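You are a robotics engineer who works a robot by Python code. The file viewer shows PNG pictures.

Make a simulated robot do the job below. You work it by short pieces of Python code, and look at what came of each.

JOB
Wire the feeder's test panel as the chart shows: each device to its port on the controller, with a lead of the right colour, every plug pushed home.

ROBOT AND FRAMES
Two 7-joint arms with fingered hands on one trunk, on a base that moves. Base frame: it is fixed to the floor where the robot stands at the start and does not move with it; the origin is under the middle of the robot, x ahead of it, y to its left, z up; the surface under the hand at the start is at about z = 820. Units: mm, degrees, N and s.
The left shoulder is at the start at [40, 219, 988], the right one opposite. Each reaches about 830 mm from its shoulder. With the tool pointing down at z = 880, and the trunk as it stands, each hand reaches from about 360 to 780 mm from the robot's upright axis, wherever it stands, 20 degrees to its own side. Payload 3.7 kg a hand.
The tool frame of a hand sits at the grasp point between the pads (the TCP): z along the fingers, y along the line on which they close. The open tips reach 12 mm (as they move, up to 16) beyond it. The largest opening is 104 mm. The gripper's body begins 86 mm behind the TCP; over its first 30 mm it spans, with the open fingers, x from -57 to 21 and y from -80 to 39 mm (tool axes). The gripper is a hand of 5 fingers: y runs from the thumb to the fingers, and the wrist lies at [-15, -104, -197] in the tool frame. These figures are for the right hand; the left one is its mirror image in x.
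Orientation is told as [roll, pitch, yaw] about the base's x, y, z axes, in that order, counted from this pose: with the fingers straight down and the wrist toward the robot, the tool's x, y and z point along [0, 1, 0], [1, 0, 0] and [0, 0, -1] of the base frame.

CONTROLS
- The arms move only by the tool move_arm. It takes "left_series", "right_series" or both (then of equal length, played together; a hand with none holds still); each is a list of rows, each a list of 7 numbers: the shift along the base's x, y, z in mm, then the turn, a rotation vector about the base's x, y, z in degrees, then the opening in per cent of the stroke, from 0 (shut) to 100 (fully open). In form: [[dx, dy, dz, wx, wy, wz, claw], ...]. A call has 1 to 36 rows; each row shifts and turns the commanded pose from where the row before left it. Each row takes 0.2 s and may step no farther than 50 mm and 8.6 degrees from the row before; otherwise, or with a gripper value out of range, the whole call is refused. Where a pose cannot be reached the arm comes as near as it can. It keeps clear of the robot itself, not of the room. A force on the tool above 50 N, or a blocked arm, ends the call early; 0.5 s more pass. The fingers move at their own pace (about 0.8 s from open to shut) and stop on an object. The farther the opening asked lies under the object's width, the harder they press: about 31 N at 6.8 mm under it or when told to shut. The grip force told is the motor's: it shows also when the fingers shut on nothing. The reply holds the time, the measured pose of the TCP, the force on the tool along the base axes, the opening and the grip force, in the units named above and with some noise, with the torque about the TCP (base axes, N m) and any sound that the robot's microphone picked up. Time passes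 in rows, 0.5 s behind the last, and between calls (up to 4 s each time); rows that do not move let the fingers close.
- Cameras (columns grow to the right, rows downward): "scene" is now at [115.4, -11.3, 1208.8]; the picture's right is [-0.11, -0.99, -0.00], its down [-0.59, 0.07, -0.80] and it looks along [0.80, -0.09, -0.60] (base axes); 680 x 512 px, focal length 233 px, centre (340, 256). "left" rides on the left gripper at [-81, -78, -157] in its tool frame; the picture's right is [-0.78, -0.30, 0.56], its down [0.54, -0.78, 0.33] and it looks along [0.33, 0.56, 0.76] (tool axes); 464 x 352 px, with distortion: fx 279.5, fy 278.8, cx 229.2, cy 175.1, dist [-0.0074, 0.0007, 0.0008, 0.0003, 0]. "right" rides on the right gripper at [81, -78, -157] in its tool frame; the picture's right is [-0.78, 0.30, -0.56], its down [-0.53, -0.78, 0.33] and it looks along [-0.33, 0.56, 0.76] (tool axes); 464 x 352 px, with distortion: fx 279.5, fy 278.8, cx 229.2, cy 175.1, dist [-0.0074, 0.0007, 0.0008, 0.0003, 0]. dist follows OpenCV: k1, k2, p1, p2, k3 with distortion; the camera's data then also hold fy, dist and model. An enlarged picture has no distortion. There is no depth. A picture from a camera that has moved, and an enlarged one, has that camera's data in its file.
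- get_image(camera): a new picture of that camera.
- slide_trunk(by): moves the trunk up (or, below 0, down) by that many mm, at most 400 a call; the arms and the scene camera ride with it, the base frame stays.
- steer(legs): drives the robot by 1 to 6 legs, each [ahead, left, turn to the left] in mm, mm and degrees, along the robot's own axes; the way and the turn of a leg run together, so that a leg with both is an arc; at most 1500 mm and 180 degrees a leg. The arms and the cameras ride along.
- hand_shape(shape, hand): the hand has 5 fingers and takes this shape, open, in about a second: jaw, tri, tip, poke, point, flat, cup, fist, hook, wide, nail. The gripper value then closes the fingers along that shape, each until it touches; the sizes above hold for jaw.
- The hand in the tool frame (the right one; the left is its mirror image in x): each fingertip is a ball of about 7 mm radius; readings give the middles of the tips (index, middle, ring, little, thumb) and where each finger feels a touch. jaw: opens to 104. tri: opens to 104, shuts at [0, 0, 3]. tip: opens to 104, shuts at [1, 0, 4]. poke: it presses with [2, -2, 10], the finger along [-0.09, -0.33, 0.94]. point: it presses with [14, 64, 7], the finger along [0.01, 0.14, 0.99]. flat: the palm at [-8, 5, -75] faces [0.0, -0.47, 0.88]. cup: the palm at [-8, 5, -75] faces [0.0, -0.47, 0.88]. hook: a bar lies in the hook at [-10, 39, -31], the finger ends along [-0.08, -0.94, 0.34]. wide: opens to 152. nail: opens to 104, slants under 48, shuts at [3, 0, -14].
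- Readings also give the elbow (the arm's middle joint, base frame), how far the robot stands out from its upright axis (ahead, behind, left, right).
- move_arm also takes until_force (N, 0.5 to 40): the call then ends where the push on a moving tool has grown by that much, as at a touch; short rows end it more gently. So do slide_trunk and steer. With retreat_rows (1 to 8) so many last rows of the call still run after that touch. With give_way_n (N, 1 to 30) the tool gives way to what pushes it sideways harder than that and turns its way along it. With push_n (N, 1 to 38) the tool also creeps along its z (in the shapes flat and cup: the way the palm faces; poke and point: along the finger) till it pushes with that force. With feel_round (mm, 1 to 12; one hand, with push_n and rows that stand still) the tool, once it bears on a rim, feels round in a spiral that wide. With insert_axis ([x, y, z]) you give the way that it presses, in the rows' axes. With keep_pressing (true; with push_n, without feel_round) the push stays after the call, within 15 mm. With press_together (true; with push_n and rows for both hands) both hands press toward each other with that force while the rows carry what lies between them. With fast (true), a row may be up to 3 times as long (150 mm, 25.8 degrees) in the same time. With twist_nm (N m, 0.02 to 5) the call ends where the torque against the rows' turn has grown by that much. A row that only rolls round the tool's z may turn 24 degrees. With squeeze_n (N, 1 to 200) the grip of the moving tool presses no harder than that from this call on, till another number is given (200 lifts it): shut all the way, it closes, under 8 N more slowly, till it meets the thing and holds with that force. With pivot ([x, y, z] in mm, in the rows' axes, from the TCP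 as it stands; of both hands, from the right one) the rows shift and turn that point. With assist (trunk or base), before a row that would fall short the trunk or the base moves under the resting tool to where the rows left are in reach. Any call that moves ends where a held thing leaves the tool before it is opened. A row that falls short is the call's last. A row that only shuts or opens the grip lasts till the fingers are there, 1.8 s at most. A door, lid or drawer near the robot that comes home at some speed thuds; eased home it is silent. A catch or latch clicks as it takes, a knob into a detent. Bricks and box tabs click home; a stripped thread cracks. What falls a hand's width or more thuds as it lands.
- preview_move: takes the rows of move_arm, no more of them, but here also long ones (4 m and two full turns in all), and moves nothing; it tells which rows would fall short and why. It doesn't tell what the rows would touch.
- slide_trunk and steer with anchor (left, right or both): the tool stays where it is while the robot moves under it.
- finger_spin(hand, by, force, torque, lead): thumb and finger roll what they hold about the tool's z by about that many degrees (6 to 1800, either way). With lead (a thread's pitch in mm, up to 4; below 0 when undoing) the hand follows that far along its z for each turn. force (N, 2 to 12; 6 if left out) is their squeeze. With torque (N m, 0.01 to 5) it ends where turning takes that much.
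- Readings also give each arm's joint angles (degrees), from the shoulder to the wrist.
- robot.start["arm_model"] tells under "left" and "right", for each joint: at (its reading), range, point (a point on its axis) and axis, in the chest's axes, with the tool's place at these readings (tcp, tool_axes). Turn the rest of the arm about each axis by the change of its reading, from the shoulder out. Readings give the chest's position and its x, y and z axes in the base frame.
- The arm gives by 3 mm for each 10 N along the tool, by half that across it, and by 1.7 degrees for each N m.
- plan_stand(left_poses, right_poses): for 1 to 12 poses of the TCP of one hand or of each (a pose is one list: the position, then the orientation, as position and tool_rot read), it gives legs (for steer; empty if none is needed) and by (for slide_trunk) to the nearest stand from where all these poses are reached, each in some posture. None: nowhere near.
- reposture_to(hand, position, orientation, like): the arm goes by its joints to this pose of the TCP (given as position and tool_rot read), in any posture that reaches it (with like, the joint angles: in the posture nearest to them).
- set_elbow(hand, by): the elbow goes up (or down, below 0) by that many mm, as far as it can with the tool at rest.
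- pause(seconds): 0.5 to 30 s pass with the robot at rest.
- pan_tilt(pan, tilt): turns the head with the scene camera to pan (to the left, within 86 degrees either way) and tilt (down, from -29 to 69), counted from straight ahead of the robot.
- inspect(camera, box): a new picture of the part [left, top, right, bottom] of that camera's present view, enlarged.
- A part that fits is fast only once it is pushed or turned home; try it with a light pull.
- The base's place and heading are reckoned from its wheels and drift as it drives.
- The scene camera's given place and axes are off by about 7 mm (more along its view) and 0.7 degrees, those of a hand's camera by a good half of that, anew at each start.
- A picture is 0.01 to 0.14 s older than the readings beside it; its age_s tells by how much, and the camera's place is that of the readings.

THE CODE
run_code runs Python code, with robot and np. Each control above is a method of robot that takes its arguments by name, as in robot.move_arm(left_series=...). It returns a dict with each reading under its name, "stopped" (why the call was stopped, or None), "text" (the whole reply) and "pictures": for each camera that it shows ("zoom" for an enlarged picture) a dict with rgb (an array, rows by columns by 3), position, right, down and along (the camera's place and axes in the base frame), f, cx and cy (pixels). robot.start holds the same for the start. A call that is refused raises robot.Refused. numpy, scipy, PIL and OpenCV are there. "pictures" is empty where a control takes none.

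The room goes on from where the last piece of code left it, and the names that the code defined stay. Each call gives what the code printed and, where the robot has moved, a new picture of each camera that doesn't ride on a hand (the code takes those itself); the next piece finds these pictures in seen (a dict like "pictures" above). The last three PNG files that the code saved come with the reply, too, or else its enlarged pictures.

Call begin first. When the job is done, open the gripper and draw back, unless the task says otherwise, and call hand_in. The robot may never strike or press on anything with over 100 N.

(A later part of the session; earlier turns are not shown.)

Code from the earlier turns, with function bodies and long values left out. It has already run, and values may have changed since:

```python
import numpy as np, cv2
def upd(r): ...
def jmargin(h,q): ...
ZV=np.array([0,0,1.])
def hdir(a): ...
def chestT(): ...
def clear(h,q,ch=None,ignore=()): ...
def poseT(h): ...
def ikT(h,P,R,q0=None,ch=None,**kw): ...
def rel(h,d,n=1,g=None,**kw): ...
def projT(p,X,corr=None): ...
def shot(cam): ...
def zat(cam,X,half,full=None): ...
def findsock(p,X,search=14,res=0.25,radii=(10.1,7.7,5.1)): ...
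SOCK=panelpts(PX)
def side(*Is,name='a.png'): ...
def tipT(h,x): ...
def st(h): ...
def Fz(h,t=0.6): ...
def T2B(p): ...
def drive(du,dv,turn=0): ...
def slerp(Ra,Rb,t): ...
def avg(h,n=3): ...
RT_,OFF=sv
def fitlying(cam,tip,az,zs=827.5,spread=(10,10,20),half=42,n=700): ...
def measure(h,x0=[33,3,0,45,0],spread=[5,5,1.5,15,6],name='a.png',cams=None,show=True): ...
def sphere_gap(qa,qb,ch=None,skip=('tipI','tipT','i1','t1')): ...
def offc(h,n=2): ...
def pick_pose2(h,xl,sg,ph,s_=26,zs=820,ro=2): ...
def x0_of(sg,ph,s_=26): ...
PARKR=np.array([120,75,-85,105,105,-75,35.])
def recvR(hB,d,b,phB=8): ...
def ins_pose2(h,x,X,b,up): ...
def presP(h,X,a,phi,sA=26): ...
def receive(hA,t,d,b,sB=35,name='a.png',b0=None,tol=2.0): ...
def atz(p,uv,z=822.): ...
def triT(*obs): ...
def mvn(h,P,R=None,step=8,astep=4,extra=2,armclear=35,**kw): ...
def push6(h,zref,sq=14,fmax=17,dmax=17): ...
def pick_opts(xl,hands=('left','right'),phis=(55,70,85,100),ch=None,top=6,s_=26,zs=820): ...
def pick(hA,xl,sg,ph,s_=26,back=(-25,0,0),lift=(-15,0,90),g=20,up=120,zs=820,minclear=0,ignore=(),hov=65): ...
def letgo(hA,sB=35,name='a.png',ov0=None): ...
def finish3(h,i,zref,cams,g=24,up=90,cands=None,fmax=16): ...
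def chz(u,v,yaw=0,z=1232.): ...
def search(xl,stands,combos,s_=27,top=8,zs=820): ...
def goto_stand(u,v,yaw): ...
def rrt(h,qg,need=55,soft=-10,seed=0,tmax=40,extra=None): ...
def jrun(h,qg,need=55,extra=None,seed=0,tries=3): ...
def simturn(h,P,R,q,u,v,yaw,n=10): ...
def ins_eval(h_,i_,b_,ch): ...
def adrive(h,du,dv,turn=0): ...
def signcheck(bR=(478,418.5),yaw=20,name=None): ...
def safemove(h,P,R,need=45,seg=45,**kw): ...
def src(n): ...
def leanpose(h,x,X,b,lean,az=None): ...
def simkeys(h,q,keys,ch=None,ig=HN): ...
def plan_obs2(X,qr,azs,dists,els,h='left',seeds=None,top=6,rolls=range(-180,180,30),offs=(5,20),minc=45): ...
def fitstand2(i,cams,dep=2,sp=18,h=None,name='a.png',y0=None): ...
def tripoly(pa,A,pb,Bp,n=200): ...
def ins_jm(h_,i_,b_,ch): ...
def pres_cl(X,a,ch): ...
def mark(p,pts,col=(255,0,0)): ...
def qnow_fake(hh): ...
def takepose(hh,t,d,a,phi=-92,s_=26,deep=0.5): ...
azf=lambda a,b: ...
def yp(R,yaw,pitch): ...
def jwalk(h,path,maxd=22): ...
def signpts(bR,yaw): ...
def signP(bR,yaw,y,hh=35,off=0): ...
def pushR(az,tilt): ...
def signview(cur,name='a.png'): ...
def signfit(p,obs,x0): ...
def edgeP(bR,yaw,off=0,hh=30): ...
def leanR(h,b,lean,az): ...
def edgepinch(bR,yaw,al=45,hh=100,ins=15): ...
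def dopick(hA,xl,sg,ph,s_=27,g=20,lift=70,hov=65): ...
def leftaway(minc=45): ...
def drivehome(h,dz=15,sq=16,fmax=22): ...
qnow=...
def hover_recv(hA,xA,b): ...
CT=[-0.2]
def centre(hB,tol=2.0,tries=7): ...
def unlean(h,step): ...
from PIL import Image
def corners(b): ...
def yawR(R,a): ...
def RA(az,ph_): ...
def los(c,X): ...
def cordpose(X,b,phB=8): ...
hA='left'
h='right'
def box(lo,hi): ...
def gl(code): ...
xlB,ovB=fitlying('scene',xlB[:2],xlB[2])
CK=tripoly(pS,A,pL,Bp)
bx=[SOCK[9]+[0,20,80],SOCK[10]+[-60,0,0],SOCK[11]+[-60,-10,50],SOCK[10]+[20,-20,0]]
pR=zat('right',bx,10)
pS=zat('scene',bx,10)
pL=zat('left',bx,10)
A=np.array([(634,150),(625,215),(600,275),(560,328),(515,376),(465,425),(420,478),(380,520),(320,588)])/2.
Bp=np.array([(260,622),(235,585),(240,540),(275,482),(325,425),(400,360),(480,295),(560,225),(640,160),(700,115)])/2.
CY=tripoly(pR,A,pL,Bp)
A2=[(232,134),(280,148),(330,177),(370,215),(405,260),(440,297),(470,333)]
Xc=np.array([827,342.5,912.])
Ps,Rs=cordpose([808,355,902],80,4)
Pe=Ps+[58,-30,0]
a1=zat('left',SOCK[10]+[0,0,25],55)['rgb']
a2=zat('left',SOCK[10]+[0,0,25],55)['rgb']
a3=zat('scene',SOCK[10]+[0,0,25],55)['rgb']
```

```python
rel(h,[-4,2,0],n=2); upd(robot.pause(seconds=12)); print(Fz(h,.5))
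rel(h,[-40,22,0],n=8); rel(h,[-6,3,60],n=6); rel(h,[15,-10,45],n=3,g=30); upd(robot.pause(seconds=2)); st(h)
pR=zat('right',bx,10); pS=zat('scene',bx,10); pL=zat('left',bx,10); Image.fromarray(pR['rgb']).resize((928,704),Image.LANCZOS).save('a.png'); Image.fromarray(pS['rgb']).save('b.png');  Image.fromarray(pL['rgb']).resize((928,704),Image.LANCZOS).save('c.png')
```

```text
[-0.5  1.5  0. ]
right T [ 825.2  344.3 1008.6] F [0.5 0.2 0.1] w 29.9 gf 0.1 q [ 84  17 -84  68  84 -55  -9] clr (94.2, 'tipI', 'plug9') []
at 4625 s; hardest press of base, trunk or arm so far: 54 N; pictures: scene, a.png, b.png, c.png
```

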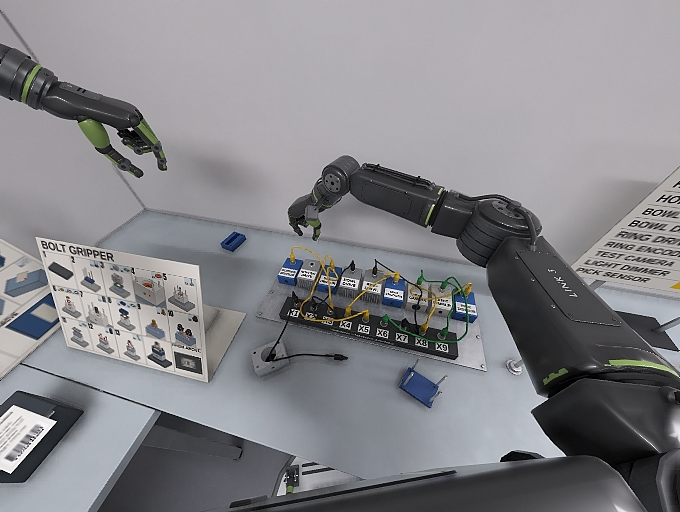

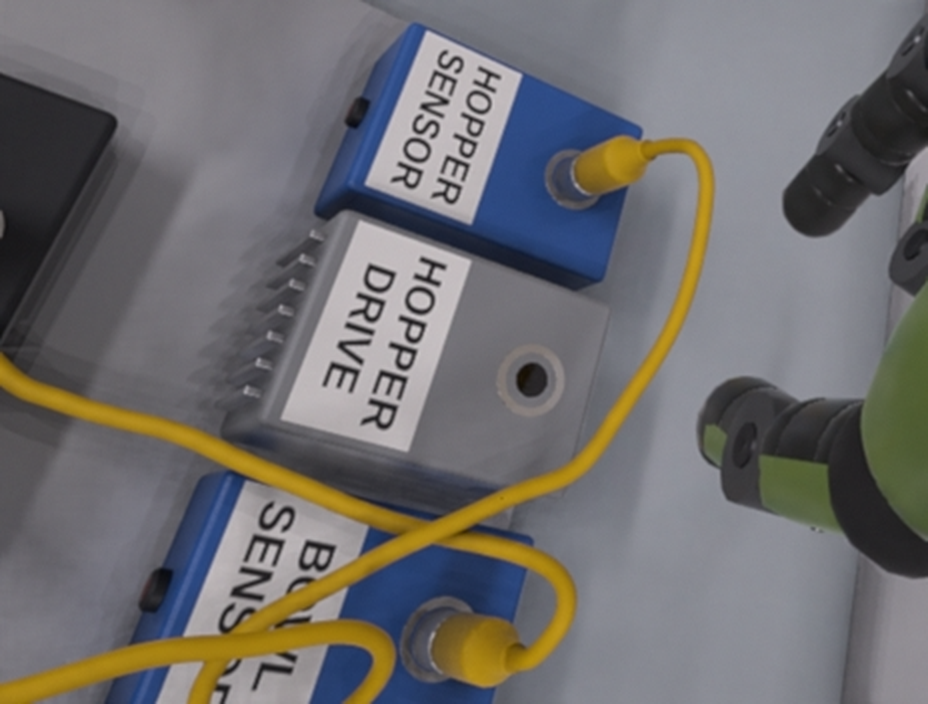

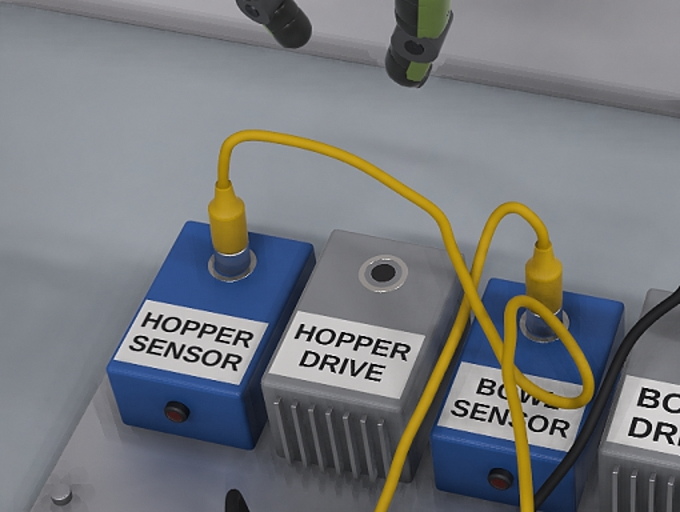

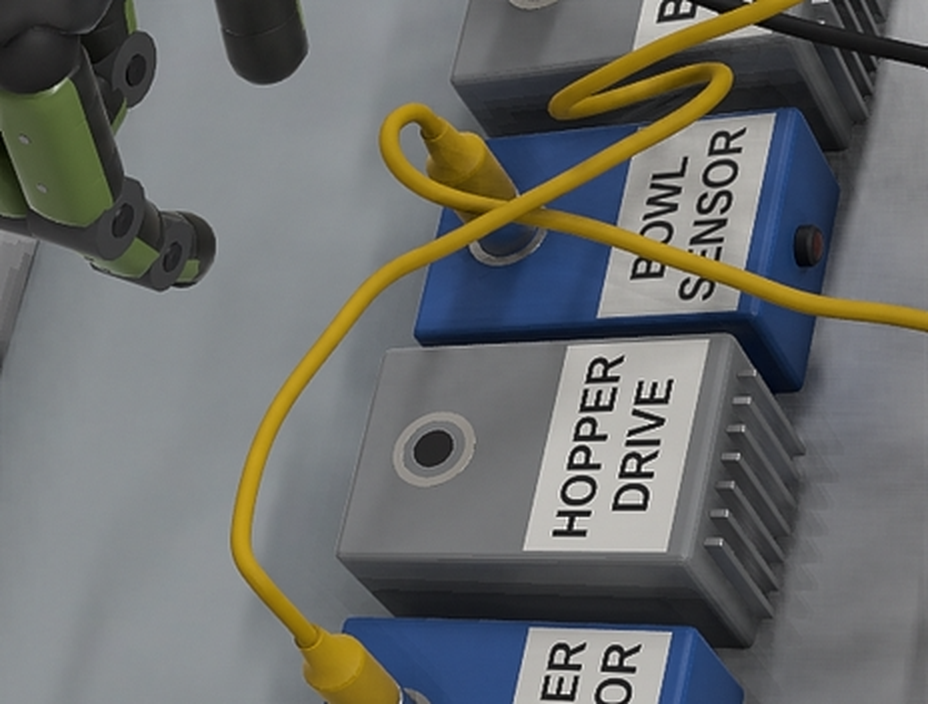

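```python
A=np.array([(705,190),(690,290),(660,355),(625,410),(580,467),(520,492),(450,525),(380,557),(300,598)])/2.
Bp=np.array([(275,605),(245,562),(243,515),(258,455),(285,400),(330,340),(380,280),(440,248),(520,205),(600,165),(690,115)])/2.
CY=tripoly(pR,A,pL,Bp); print(np.c_[CY,np.hypot(*(CY[:,:2]-SOCK[10][:2]).T)])
```

```text
[[840.5 392.  938.    0.1  48.6]
 [859.9 376.7 905.9   0.7  43.4]
 [850.2 352.9 916.2   0.1  21. ]
 [845.9 337.3 912.5   0.1  16.4]
 [838.4 321.1 910.8   0.1  24.4]
 [824.6 311.9 911.2   0.1  33.1]
 [811.1 301.5 908.8   0.1  47.2]
 [799.  292.2 906.    0.   61.1]
 [786.4 281.5 902.6   0.1  77. ]]
at 4625 s; hardest press of base, trunk or arm so far: 54 N; pictures: none, as the robot has not moved
```

```python
rel(h,[-10,-30,70],n=4); jrun('right',PARKR,need=55)
def lcord(X,az,ph_=85):
    return pick_pose2('left',[X[0]+27*np.cos(np.radians(az)),X[1]+27*np.sin(np.radians(az)),az],-1,ph_,27,zs=X[2]-10.7,ro=0)
Xk=np.array([571.7,238.6,850.0]); Pk,Rk=lcord(Xk,103); print(Pk,Pk+Rk@[-0.5,0,3.4])
qh,e=ikT('left',Pk+ZV*110,lcord(Xk,103,78)[1],np.array([52,23,-70,130,35,-91,53.])); print(np.round(qh),e,jmargin('left',qh),clear('left',qh))
K=[(Pk+ZV*110,lcord(Xk,103,78)[1]),(Pk+ZV*40,Rk),(Pk,Rk),lcord([555,228,880],112),lcord([528,200,870],125),lcord([520,175,835],130)]
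for oo in simkeys('left',qh,K,ig=('table',)): print(oo)
```

```text
path [[120, 75, -85, 105, 105, -75, 35]]
right T [ 791.9    4.2 1264.8] F [-0.4 -0.1 -0.5] w 29.9 gf 0.1 q [115  75 -79 106 104 -76  36] clr (157.4, 'fore', 'chart') []
[571.5 239.3 852.9] [571.7 238.6 849.6]
[  43.   27.  -67.  139.   22. -101.   78.] 0.000607993839984436 5.177031507810369 (101.5, 'tipI', 'plug2')
([39, 26, -77, 131, 10, -97, 76], np.float64(0.0), 7, (58.7, 'tipI', 'ctrl'))
([36, 27, -80, 126, 6, -90, 77], np.float64(0.0), 15, (31.5, 'c3', 'alu'))
([35, 22, -79, 131, 2, -105, 83], np.float64(0.0), 10, (47.3, 'c3', 'alu'))
([11, 9, -69, 128, -25, -112, 72], np.float64(0.0), 1, (64.4, 'c3', 'alu'))
([7, 6, -73, 120, -31, -110, 80], np.float64(0.0), 4, (71.1, 'c3', 'alu'))
at 4629 s; hardest press of base, trunk or arm so far: 54 N; pictures: scene
```

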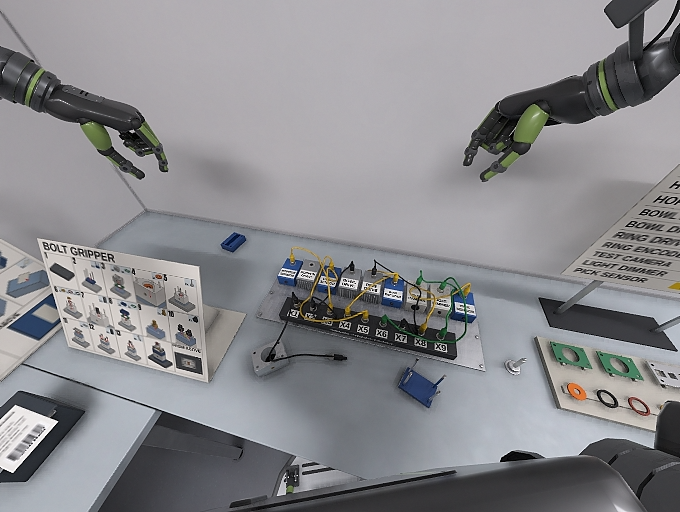

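```python
def reg1(i=10,cam='scene'):
    global OFF
    upd(robot.pause(seconds=.5)); z=zat(cam,SOCK[i],28); Y,pk,_=findsock(z,SOCK[i],search=12); dl=(SOCK[i]-Y)*[1,1,0]; print('reg1',round(pk,2),dl)
    if pk>0.28: OFF=OFF+dl
c,C=chestT(); drive(185-c[0],72-c[1]); reg1(); print(chestT()[0])
xlB,ovB=fitlying('scene',xlB[:2],xlB[2]); side(ovB,name='a.png')
qh,e=ikT('left',Pk+ZV*110,lcord(Xk,103,78)[1],np.array([43,26,-63,133,27,-99,70.])); print(np.round(qh),e,jmargin('left',qh),clear('left',qh))
K=[(Pk+ZV*110,lcord(Xk,103,78)[1]),(Pk+ZV*40,Rk),(Pk,Rk),lcord([555,228,880],110),lcord([528,200,870],118),lcord([520,175,835],122)]
for oo in simkeys('left',qh,K,ig=('table',)): print(oo)
path=rrt('left',qh,need=60); print([np.round(q).astype(int).tolist() for q in path])
```

```text
clear [(138.4, 'tipT', 'sign'), (157.4, 'fore', 'chart')]
None [] chest [ 180.5   69.3 1232.6]
reg1 0.47 [-0.3 -0.6  0. ]
[ 182.2   70.2 1232. ]
lying [582.2 224.1  97. ] 0.73
[ 46.  26. -59. 122.  29. -90.  66.] 0.11209544840954273 22.144551636435338 (101.7, 'tipI', 'plug2')
([42, 24, -67, 115, 18, -87, 65], np.float64(0.0), 24, (58.8, 'tipI', 'ctrl'))
([39, 24, -69, 111, 14, -81, 66], np.float64(0.0), 31, (31.5, 'c3', 'alu'))
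([39, 21, -68, 117, 11, -93, 72], np.float64(0.0), 22, (47.4, 'c3', 'alu'))
([35, 16, -72, 119, 3, -102, 81], np.float64(0.0), 13, (65.3, 'c3', 'alu'))
([31, 12, -76, 113, -3, -102, 87], np.float64(0.0), 13, (69.6, 'c3', 'alu'))
[[75, 22, -49, 99, 40, -86, -5], [46, 26, -59, 122, 29, -90, 66]]
at 4632 s; hardest press of base, trunk or arm so far: 54 N; pictures: scene, a.png
```

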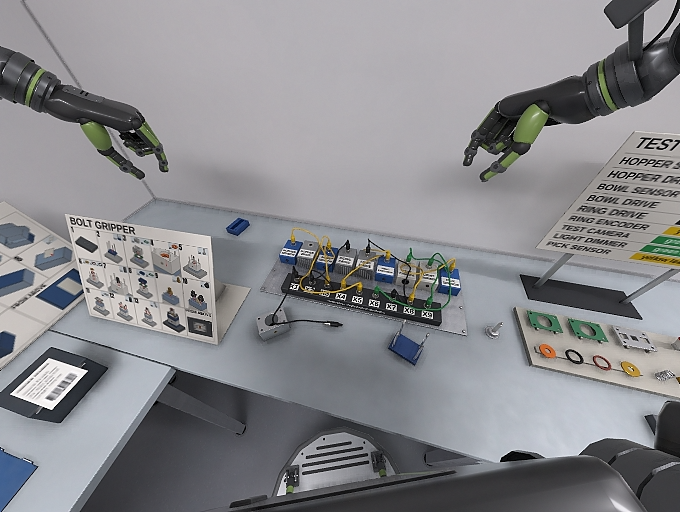

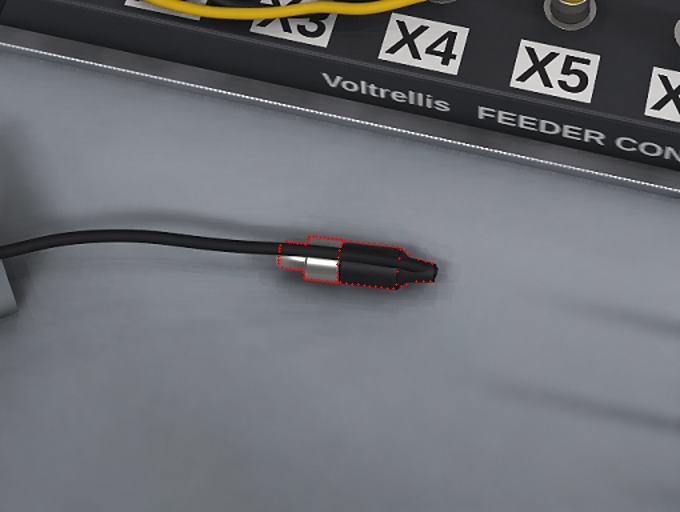

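```python
ok=jwalk(hA,path); rel(hA,[0,0,0],g=22,n=1)
mvn(hA,Pk+ZV*45,Rk,step=14); st(hA)
ps=[zat(c_,Xk+[0,-10,0],55) for c_ in ('left','scene')]
side(*[mark(p,list(CK[:8,:3])+[Xk]) for p in ps],name='a.png')
```

```text
left T [570.5 239.1 965.2] F [ 0.1  0.5 -1. ] w 24.4 gf 0.1 q [ 45  25 -57 122  28 -91  65] clr (105.3, 'tipI', 'plug2') []
left T [571.3 237.8 898.6] F [-0.4  0.3  0.1] w 25.5 gf 0.0 q [ 41  24 -64 116  18 -88  63] clr (62.9, 'tipI', 'ctrl') []
at 4640 s; hardest press of base, trunk or arm so far: 54 N; pictures: scene, a.png
```

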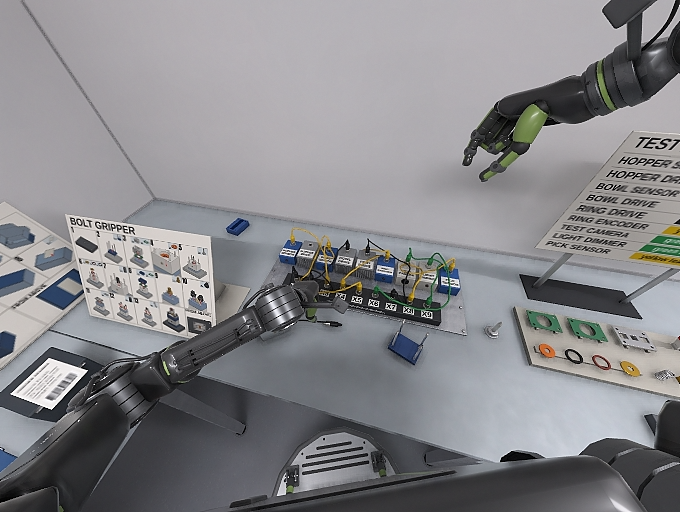

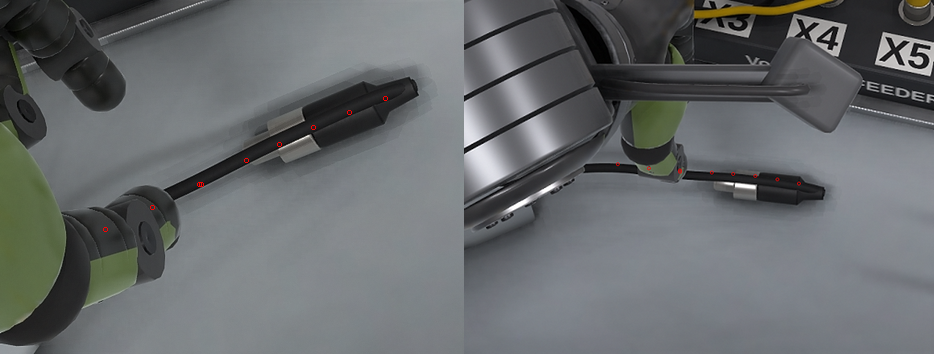

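```python
mvn(hA,Pk+ZV*18,Rk,step=10); rel(hA,Pk+[1,0,0]-poseT(hA)[0],n=4,until_force=3); st(hA)
rel(hA,[0,0,0],g=0,n=6,squeeze_n=6); a1=zat('left',Xk+[0,-20,-10],55)['rgb']
mvn(hA,*lcord([556,228,866],108),step=6); mvn(hA,*lcord([532,204,862],118),step=6); st(hA)
a2=shot('left')['rgb']; a3=zat('scene',[560,220,830],120)['rgb']; side(a1,a2,a3,name='a.png')
```

```text
left T [571.5 241.1 851.7] F [0.8 0.5 0.2] w 25.5 gf 0.1 q [ 37  24 -67 112  14 -81  64] clr (23.2, 'tipI', 'table') []
left T [531.8 204.7 863.6] F [ 0.7 -0.3  0.7] w 0.0 gf 6.1 q [  33   17  -70  117    1 -100   79] clr (33.7, 'tipT', 'table') []
at 4649 s; hardest press of base, trunk or arm so far: 54 N; pictures: scene, a.png
```

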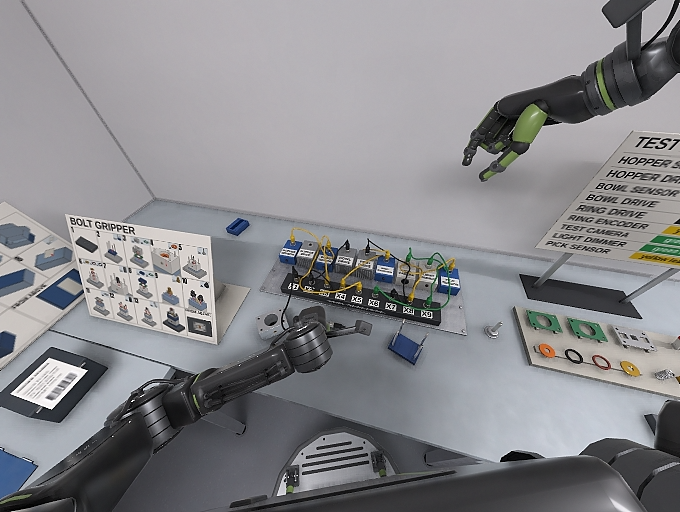

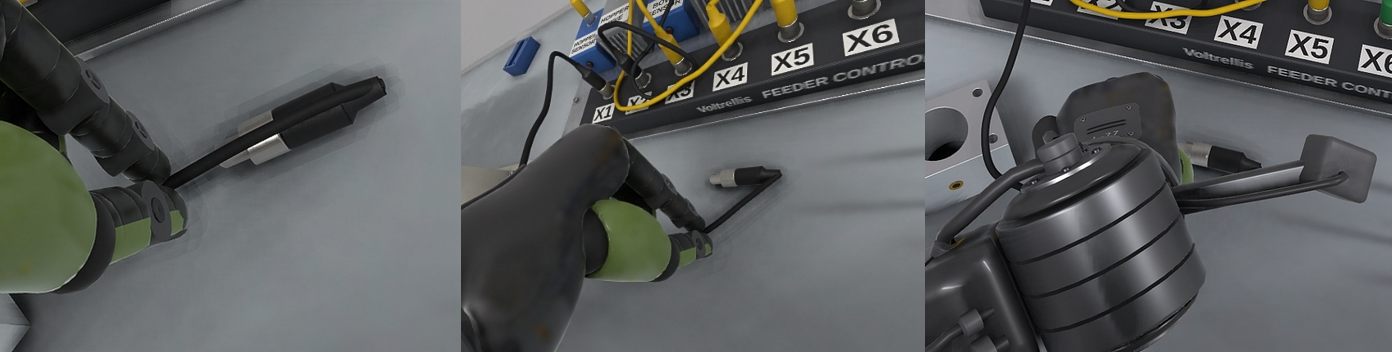

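```python
mvn(hA,*lcord([517,178,850],126),step=6); mvn(hA,*lcord([513,165,834],128),step=5); st(hA); a1=shot('left')['rgb']
upd(robot.pause(seconds=5))
rel(hA,[0,0,0],g=16,n=3); rel(hA,[0,0,40],n=5); mvn(hA,*lcord([545,215,950],105,80),step=14); st(hA)
a2=shot('left')['rgb']; a3=zat('scene',[560,220,830],120)['rgb']; side(a1,a2,a3,name='a.png')
```

```text
left T [510.5 163.9 837.3] F [-0.3  0.1  0.1] w 0.0 gf 6.2 q [  27    9  -74  112   -9 -107   89] clr (9.4, 'tipI', 'table') []
left T [542.9 217.6 953.6] F [ 0.3  0.2 -0.7] w 16.9 gf 0.0 q [ 39  21 -58 127  19 -99  66] clr (117.7, 'tipI', 'alu') []
at 4663 s; hardest press of base, trunk or arm so far: 54 N; pictures: scene, a.png
```

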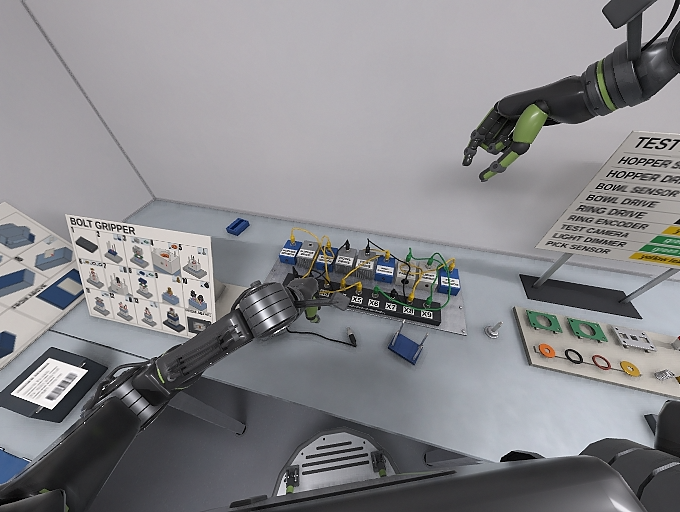

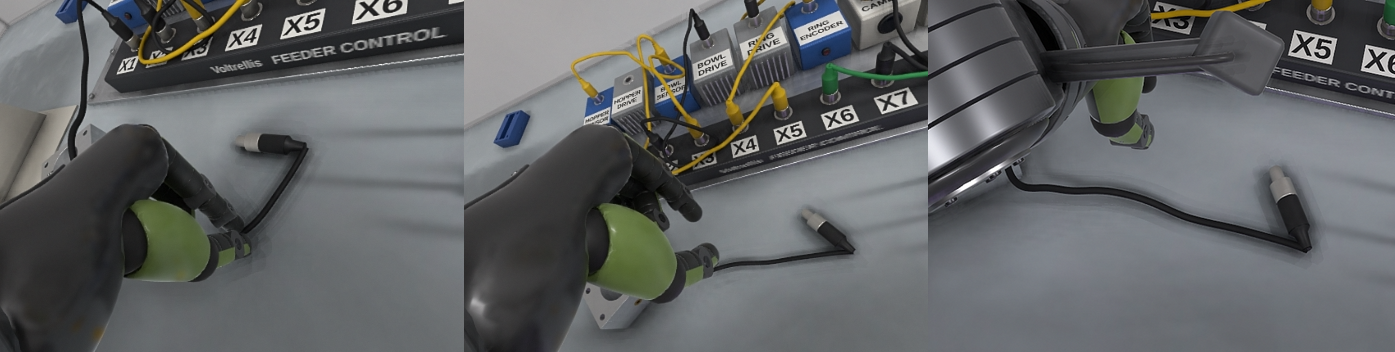

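```python
pS=zat('scene',[560,150,827],70); Image.fromarray(pS['rgb']).save('b.png')
pL=shot('left'); t1=atz(pL,(806-464,211),827.5); t2=atz(pL,(853-464,250),827.5); az_=np.degrees(np.arctan2(*(t1-t2)[1::-1])); print(t1,t2,az_)
xlB,ovB=fitlying('scene',t1[:2],az_); xl2,ov2=fitlying('left',xlB[:2],xlB[2]); side(ovB,ov2,name='a.png')
P,R=pick_pose2('left',xlB,-1,88,27); c,C=chestT(); dB=np.array([270-c[0],107-c[1],0]); Pp,Rp=presP('left',(720,220,1075),-65,-92); Pq=Pp-dB
R1=pick_pose2('left',[0,0,97],-1,88,27)[1]
K=[poseT(hA),(P+ZV*110,R),(P,R),(P+ZV*70,R),(np.array([560,180,930.]),R1),(np.array([595,182,1020.]),slerp(R1,Rp,.5)),(Pq,Rp)]
for oo in simkeys(hA,qnow(hA),K,ig=('table',)): print(oo)
```

```text
[586.1 149.4 827.5] [541.3 119.6 827.5] 33.65676714786638
lying [584.3 149.1  34.2] 0.77
lying [585.9 151.6  34.6] 0.75
([54, 16, -66, 105, 61, -74, -1], np.float64(0.0), 18, (76.7, 'i1', 'post0'))
([45, 16, -72, 95, 54, -61, -9], np.float64(0.0), 39, (34.6, 'c3', 'ctrl'))
([51, 16, -68, 102, 58, -69, -3], np.float64(0.0), 39, (49.4, 'c3', 'ctrl'))
([43, 13, -65, 117, 18, -99, 59], np.float64(0.0), 16, (70.1, 'i2', 'post0'))
([29, 21, -40, 123, 33, -68, 67], np.float64(0.0), 19, (96.0, 'tipI', 'ctrl'))
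([15, 12, -28, 117, 46, -33, 71], np.float64(0.0), 21, (118.4, 'fore', 'side'))
at 4663 s; hardest press of base, trunk or arm so far: 54 N; pictures: b.png, a.png
```

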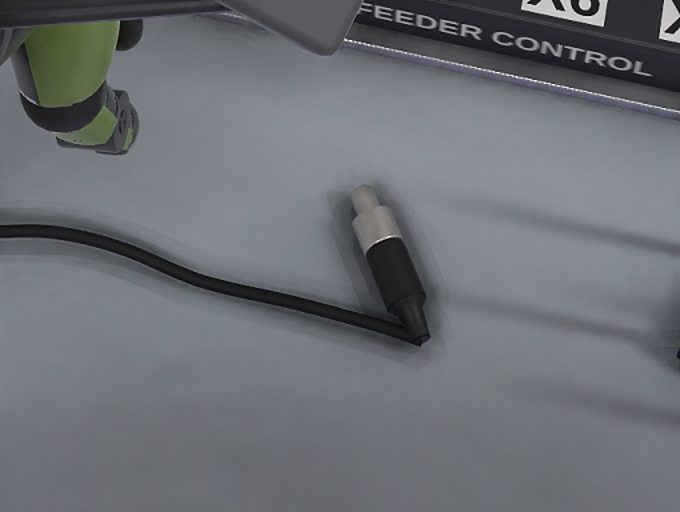

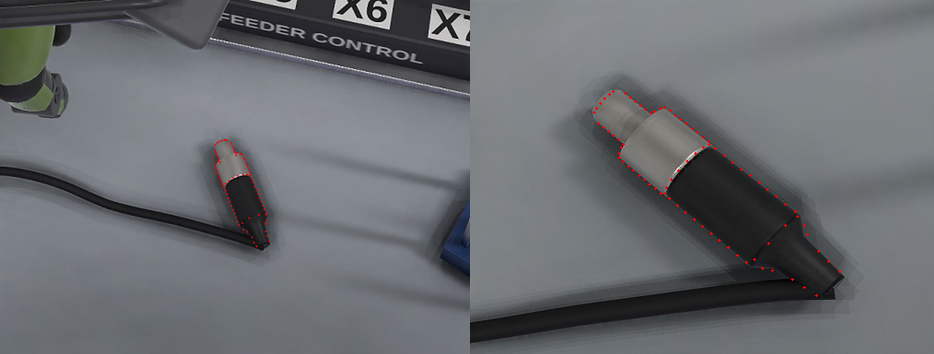

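```python
mvn(hA,P+ZV*110,R,step=14,astep=6); st(hA)
xA=dopick(hA,xlB,-1,88)
```

```text
left T [562.9 132.5 944. ] F [0.2 0.1 0.1] w 16.9 gf 0.0 q [ 54  15 -66 105  61 -74   0] clr (76.0, 'i1', 'post0') []
lying [587.  150.3  34.5] 0.7
left T [563.9 156.  898.2] F [-0.6  0.2 -0.8] w 40.4 gf 0.1 q [ 50  19 -67 102  60 -69  -7] clr (68.4, 'tipI', 'table') []
down err [ 0.8  0.3 -0.2] [[-2.3, 18.4, 12.3], None, None, None, None] True F [-0.4 -0.4  0.9]
  shut w 12.7 10.8 F [ 0.5 -1.4  6.1] z 832.7 [[-1.3, 10.8, 6.7], None, None, None, [-0.9, -6.1, 3.0]]
  lifted w 10.5 gf 12.2 tips [[-1.9, 13.6, 4.4], [-0.6, -11.1, 2.5]] touch [[-0.4, 8.1, 4.7], [-1.4, -5.5, 3.7]]
w 10.5 gf 12.0 tips [[-1.9, 13.6, 4.4], [-0.6, -11.1, 2.5]] touch [[-1.4, 8.2, 4.5], [-1.1, -5.6, 2.7]] [ 0.8 -0.  -0.3]
inhand [ 22.4  -2.9   0.3 -85.6   5.3] 1.09 w 10.5 gf 12.3
left T [564.8 136.4 907.6] F [0.5 0.1 0.4] w 10.5 gf 12.3 q [ 50  16 -67 102  58 -70  -4] clr (68.5, 'i2', 'post0') []
at 4679 s; hardest press of base, trunk or arm so far: 54 N; pictures: scene, a.png
```

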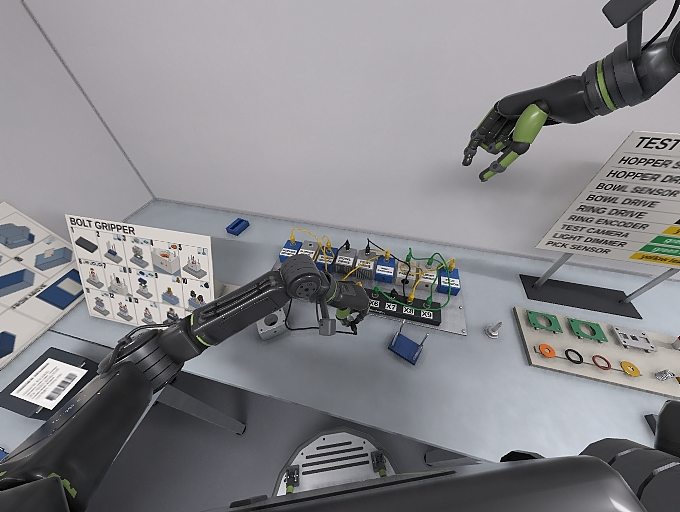

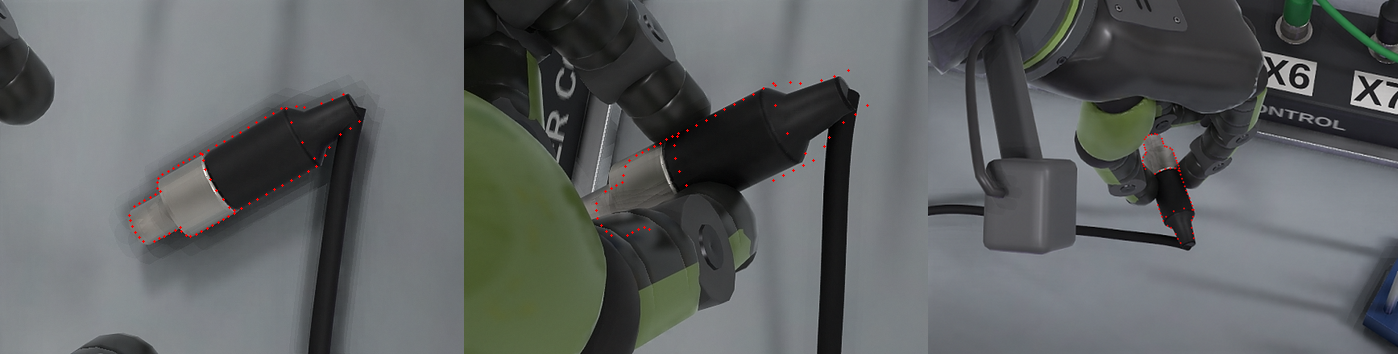

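```python
R1=pick_pose2('left',[0,0,70],-1,80,27)[1]
K=[(np.array([565,160,960.]),R1),(np.array([595,175,1030.]),slerp(R1,Rp,.5)),(Pq,Rp)]
for oo in simkeys(hA,qnow(hA),[poseT(hA)]+K,ig=('table',)): print(oo)
for P_,R_ in K: mvn(hA,P_,R_,step=14,astep=5,armclear=48,extra=0)
st(hA); print(offc(hA,2))
xA,ov2=measure(hA,x0=x0_of(-1,88,27),spread=[5,5,1.5,15,6],cams=[hA,'scene'],name=None); t,d=tipT(hA,xA); print(t,d); side(*ov2,name='a.png')
pS=zat('scene',[t+[0,0,70],t+[0,0,-60]],60); pR=zat('right',[t+[0,0,70],t+[0,0,-60]],60); pLf=shot('left'); side(pS['rgb'],pR['rgb'],pLf['rgb'],name='b.png')
```

```text
([48, 18, -59, 114, 43, -82, 36], np.float64(0.0), 30, (75.8, 'i2', 'post0'))
([30, 23, -38, 116, 54, -57, 48], np.float64(0.0), 28, (108.4, 'tipI', 'plug4'))
([13, 8, -24, 116, 48, -37, 65], np.float64(0.0), 28, (118.8, 'fore', 'side'))
left T [ 632.8  185.7 1098.6] F [ 0.8 -0.2  0.3] w 10.6 gf 12.5 q [ 14  11 -27 116  46 -34  69] clr (113.1, 'fore', 'table') []
[0.5 0.  1.3]
inhand [ 23.9  -6.3   2.6 -93.    3.6] 1.18 w 10.6 gf 11.9
[ 638.8  181.8 1074.7] [ 0.  0. -1.]
at 4688 s; hardest press of base, trunk or arm so far: 54 N; pictures: scene, a.png, b.png
```

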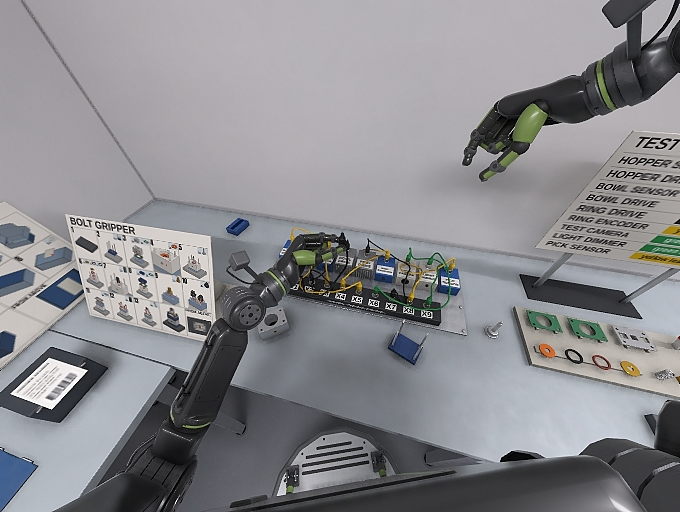

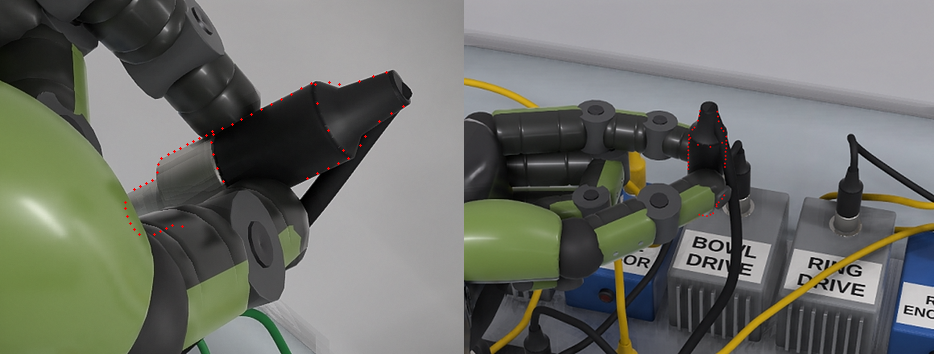

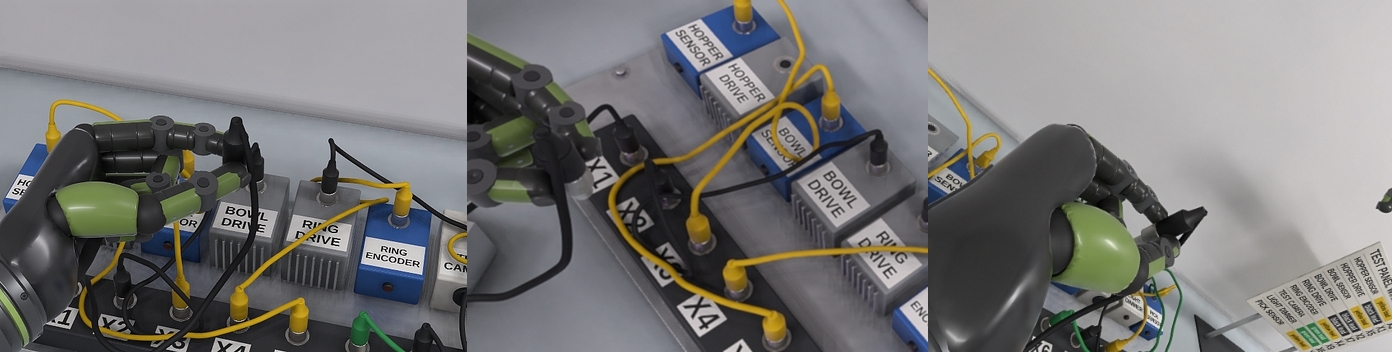

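```python
pS=zat('scene',t+[0,0,10],42); pL=zat('left',t+[0,0,20],42); pR=zat('right',t+[0,0,15],42)
def ringpts(zs=(34,0)): return [t+[0,0,z_]+13*hdir(a_) for z_ in zs for a_ in (200,230,260,290,320)]
Image.fromarray(pS['rgb']).save('a.png'); Image.fromarray(pL['rgb']).resize((928,704),Image.LANCZOS).save('b.png'); Image.fromarray(pR['rgb']).resize((928,704),Image.LANCZOS).save('c.png')
```

```text
at 4688 s; hardest press of base, trunk or arm so far: 54 N; pictures: a.png, b.png, c.png
```

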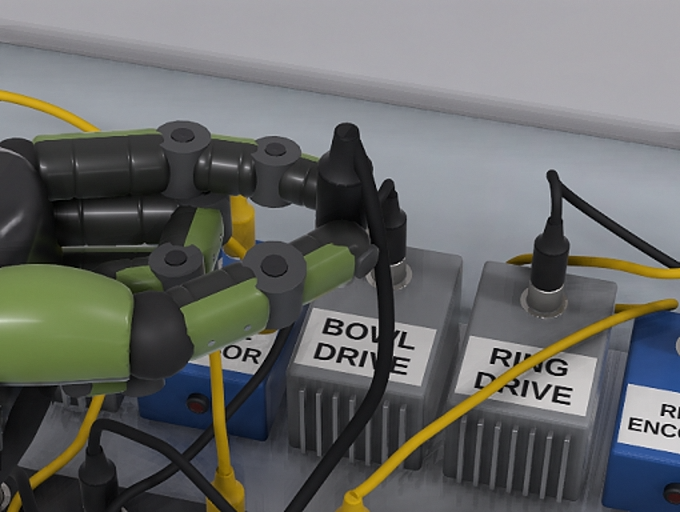

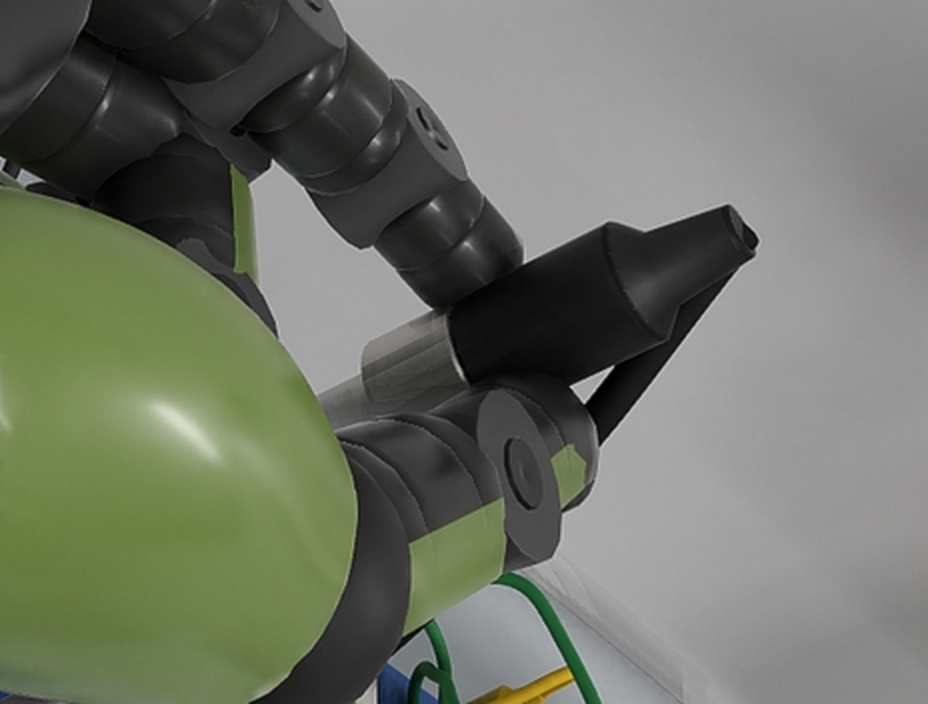

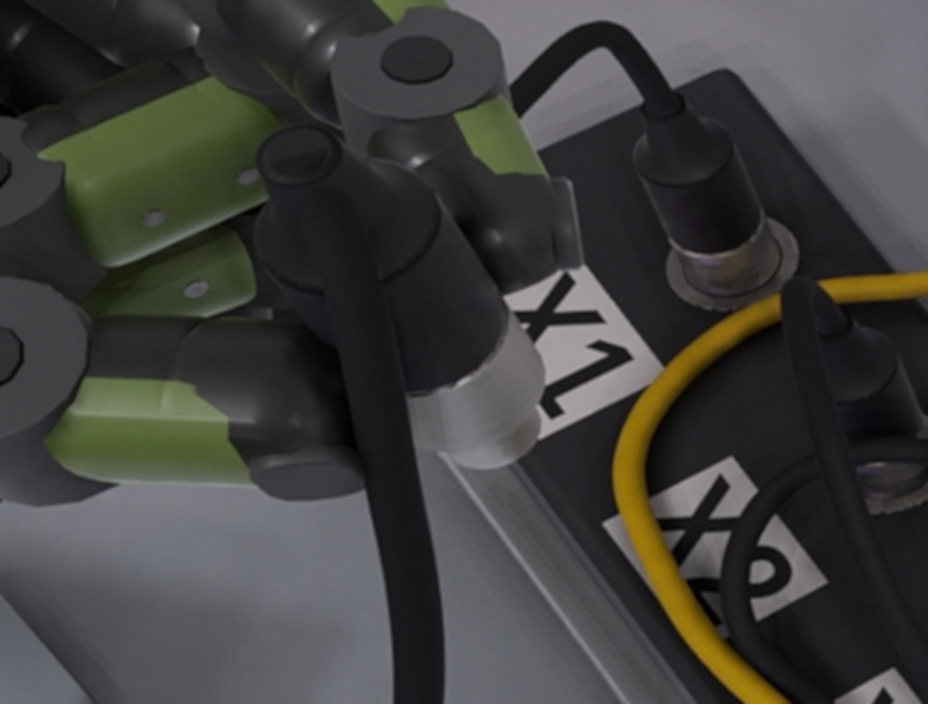

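```python
tl=triT((pS,(346,131)),(pR,(301/2,156/2))); print('tail',tl,t-d*54)
CK=tripoly(pS,[(361,160),(370,190),(376,220),(382,260),(386,300),(385,350)],pR,np.array([(305,165),(335,240),(360,320),(380,400),(398,490),(413,580),(419,700)])/2.)
for c_ in CK: print(np.round(c_,1),'h %.0f'%(54-(tl[2]-c_[2])),'az',round(np.degrees(np.arctan2(c_[1]-tl[1],c_[0]-tl[0]))%360),'r %.1f'%np.hypot(*(c_[:2]-tl[:2])))
for b_ in (110,120,130,140):
    Rr=recvR(h,d,b_); Pr=t-d*34-Rr@[0,0,3.4]; o=simkeys(h,qnow(h),[poseT(h),(Pr+ZV*140,Rr),(Pr,Rr)],ig=()); print(b_,o[-1],min(k[2] for k in o),sphere_gap(qnow('left'),np.array(o[-1][0],float)))
```

```text
tail [ 635.6  179.3 1131.9] [ 636.3  179.8 1128.6]
[ 634.3  175.2 1124.5    0. ] h 47 az 251 r 4.3
[ 632.6  172.4 1116.1    0.1] h 38 az 246 r 7.5
[ 630.8  170.2 1107.5    0.1] h 30 az 242 r 10.3
[ 628.   167.7 1095.8    0.1] h 18 az 236 r 13.8
[ 625.   165.7 1083.8    0.1] h 6 az 232 r 17.3
[ 620.7  164.8 1068.6    0.1] h -9 az 224 r 20.8
110 ([95, 43, -82, 104, 104, -61, -31], np.float64(0.0), 40, (194.6, 'fore', 'chart')) 39 (24, 'c1', 'tipI')
120 ([93, 41, -80, 100, 111, -66, -44], np.float64(0.0), 37, (195.3, 'fore', 'chart')) 35 (25, 'c1', 'tipI')
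130 ([92, 38, -78, 95, 115, -72, -56], np.float64(0.0), 32, (197.7, 'fore', 'chart')) 29 (27, 'c1', 'tipI')
140 ([91, 36, -77, 90, 119, -78, -67], np.float64(0.0), 26, (199.8, 'tipT', 'plug3')) 23 (29, 't2', 'i1')
at 4688 s; hardest press of base, trunk or arm so far: 54 N; pictures: none, as the robot has not moved
```

```python
b=128; CT[0]=-0.7
tA,dA=hover_recv(hA,xA,b); print(tA,dA); st('right')
```

```text
[([106, 33, -73, 82, 123, -85, -51], np.float64(0.0), 30, (203.0, 'fore', 'chart')), ([92, 39, -78, 96, 115, -71, -54], np.float64(0.0), 32, (197.2, 'fore', 'chart'))]
plug [ 636.4  181.8 1078.2] [   4.    4. -100.] sc 0.61
[ 636.4  181.8 1078.2] [ 0.  0. -1.]
right T [ 635.8  180.2 1212.2] F [-0.3  0.4  1.1] w 28.5 gf 0.0 q [101  35 -73  88 120 -81 -51] clr (206.8, 'fore', 'chart') []
at 4693 s; hardest press of base, trunk or arm so far: 54 N; pictures: scene, b.png
```

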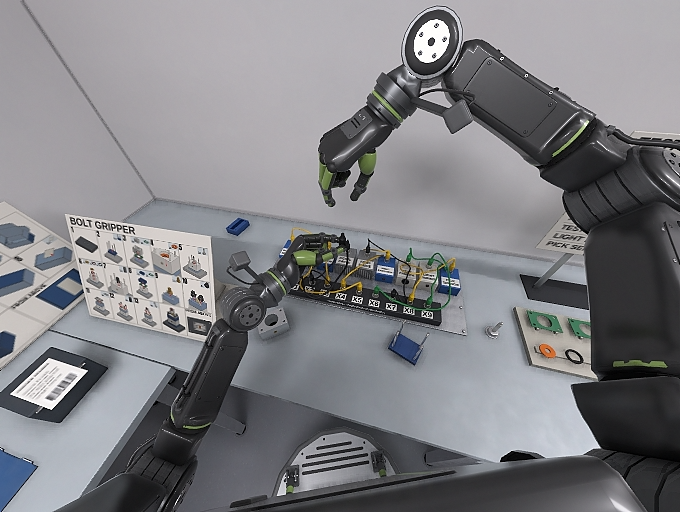

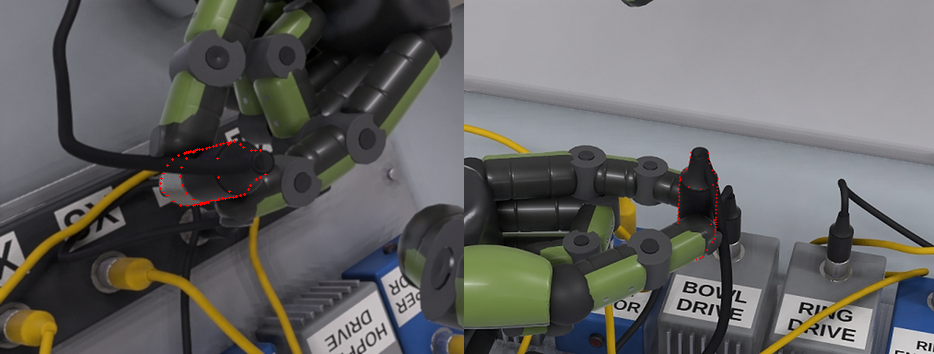

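```python
x=receive(hA,tA,dA,b,sB=34); print(x)
if x is not None: rel(h,[0,0,0],g=0,n=1,squeeze_n=5); print(avg(h,1),offc(h,3))
```

```text
axis shift [-0.9  2.4  0.1] sA 21.8
plug [ 635.1  181.1 1077.1] [   1.    2. -100.] sc 0.44
  corr [-0.1 -0.  -0. ] kin [-0.9  1.4  0.1] cam [ 0.7 -0.8  1. ]
  try 0 off [-1.5  0.  -0.7] w 8.8
   held [-0.4  0.   0. ] w 6.2 gf 4.4 tips [[1.1, 12.3, 5.1], [-0.7, -13.9, 3.6]] touch [[1.3, 6.7, 5.1], [-0.8, -8.5, 3.2]]
  alone w 7.5 gf 9.8 tips [[1.8, 11.0, 3.6], [-1.2, -13.6, 3.0]] touch [[1.7, 6.7, 4.5], [-2.3, -7.9, 2.9]]
inhand [39.3  3.3  0.   8.  -2.9] 1.07 w 7.5 gf 9.8
[39.3  3.3  0.   8.  -2.9]
w 6.0 gf 4.6 tips [[1.2, 9.7, 5.3], [-1.0, -14.4, 2.8]] touch [[1.1, 6.4, 3.9], [-1.5, -8.4, 2.7]] [-0.2  0.  -0.4]
at 4714 s; hardest press of base, trunk or arm so far: 54 N; pictures: scene, a.png
```

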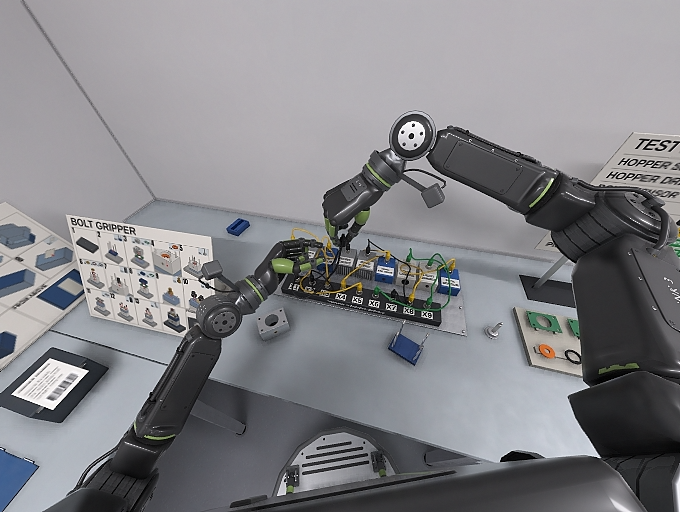

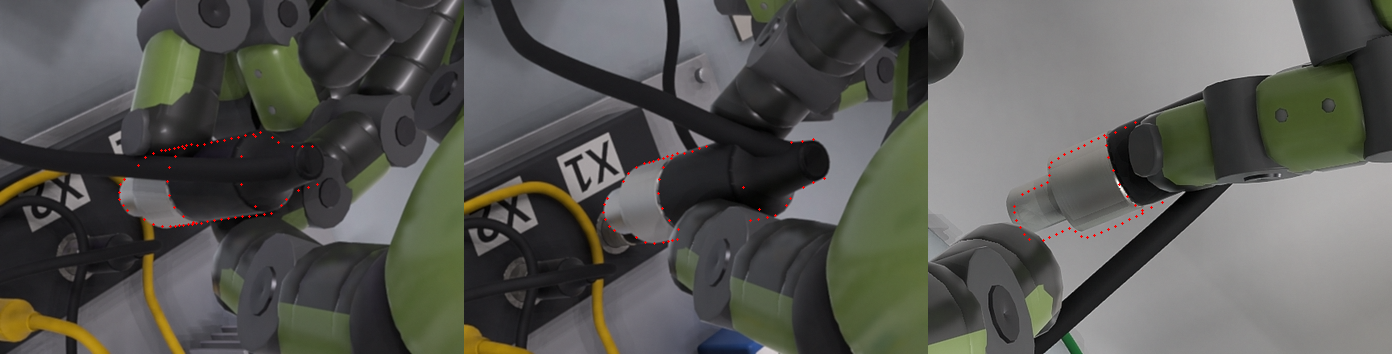

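```python
leftaway(); i=10
Pi,Ri=ins_pose2(h,x,[655,290,1110],85,0); mvn(h,Pi,Ri,step=10,astep=4); st(h); print(offc(h,2))
c,C=chestT(); dB=np.array([271-c[0],106-c[1],0]); print([clear('left',qnow('left'),(c+dB*f,C)) for f in (0,.5,1)])
q=simturn(h,*poseT(h),qnow(h),271,106,22,n=4)
side(zat('scene',[[655,290,1160],[690,340,850],[600,400,850]],50)['rgb'],shot('right')['rgb'],name='a.png')
```

```text
away (109.0, 24, 49, 1.0, 0.25)
left T [ 574.   357.  1275.8] F [-0.6 -0.6 -0.1] w 26.2 gf 0.2 q [ 73  41 -28 103  90 -86  45] clr (202.6, 'c3', 'sign') []
right T [ 654.3  287.7 1151.4] F [-0.1  0.5  0. ] w 5.9 gf 4.5 q [103  25 -88  92  91 -58   5] clr (184.5, 'i1', 'sign') []
[-0.2  0.  -0.8]
[(203.5, 'c3', 'sign'), (199.4, 'c3', 'sign'), (176.6, 'fore', 'sign')]
[(np.float64(0.0), 47, 222.0, 201.8, 60), (np.float64(0.0), 41, 207.3, 201.1, 63), (np.float64(0.0), 36, 194.9, 196.5, 69), (np.float64(0.0), 31, 184.9, 177.5, 74)] [107.  30. -88. 113.  85. -59.  24.]
at 4724 s; hardest press of base, trunk or arm so far: 54 N; pictures: scene, a.png
```

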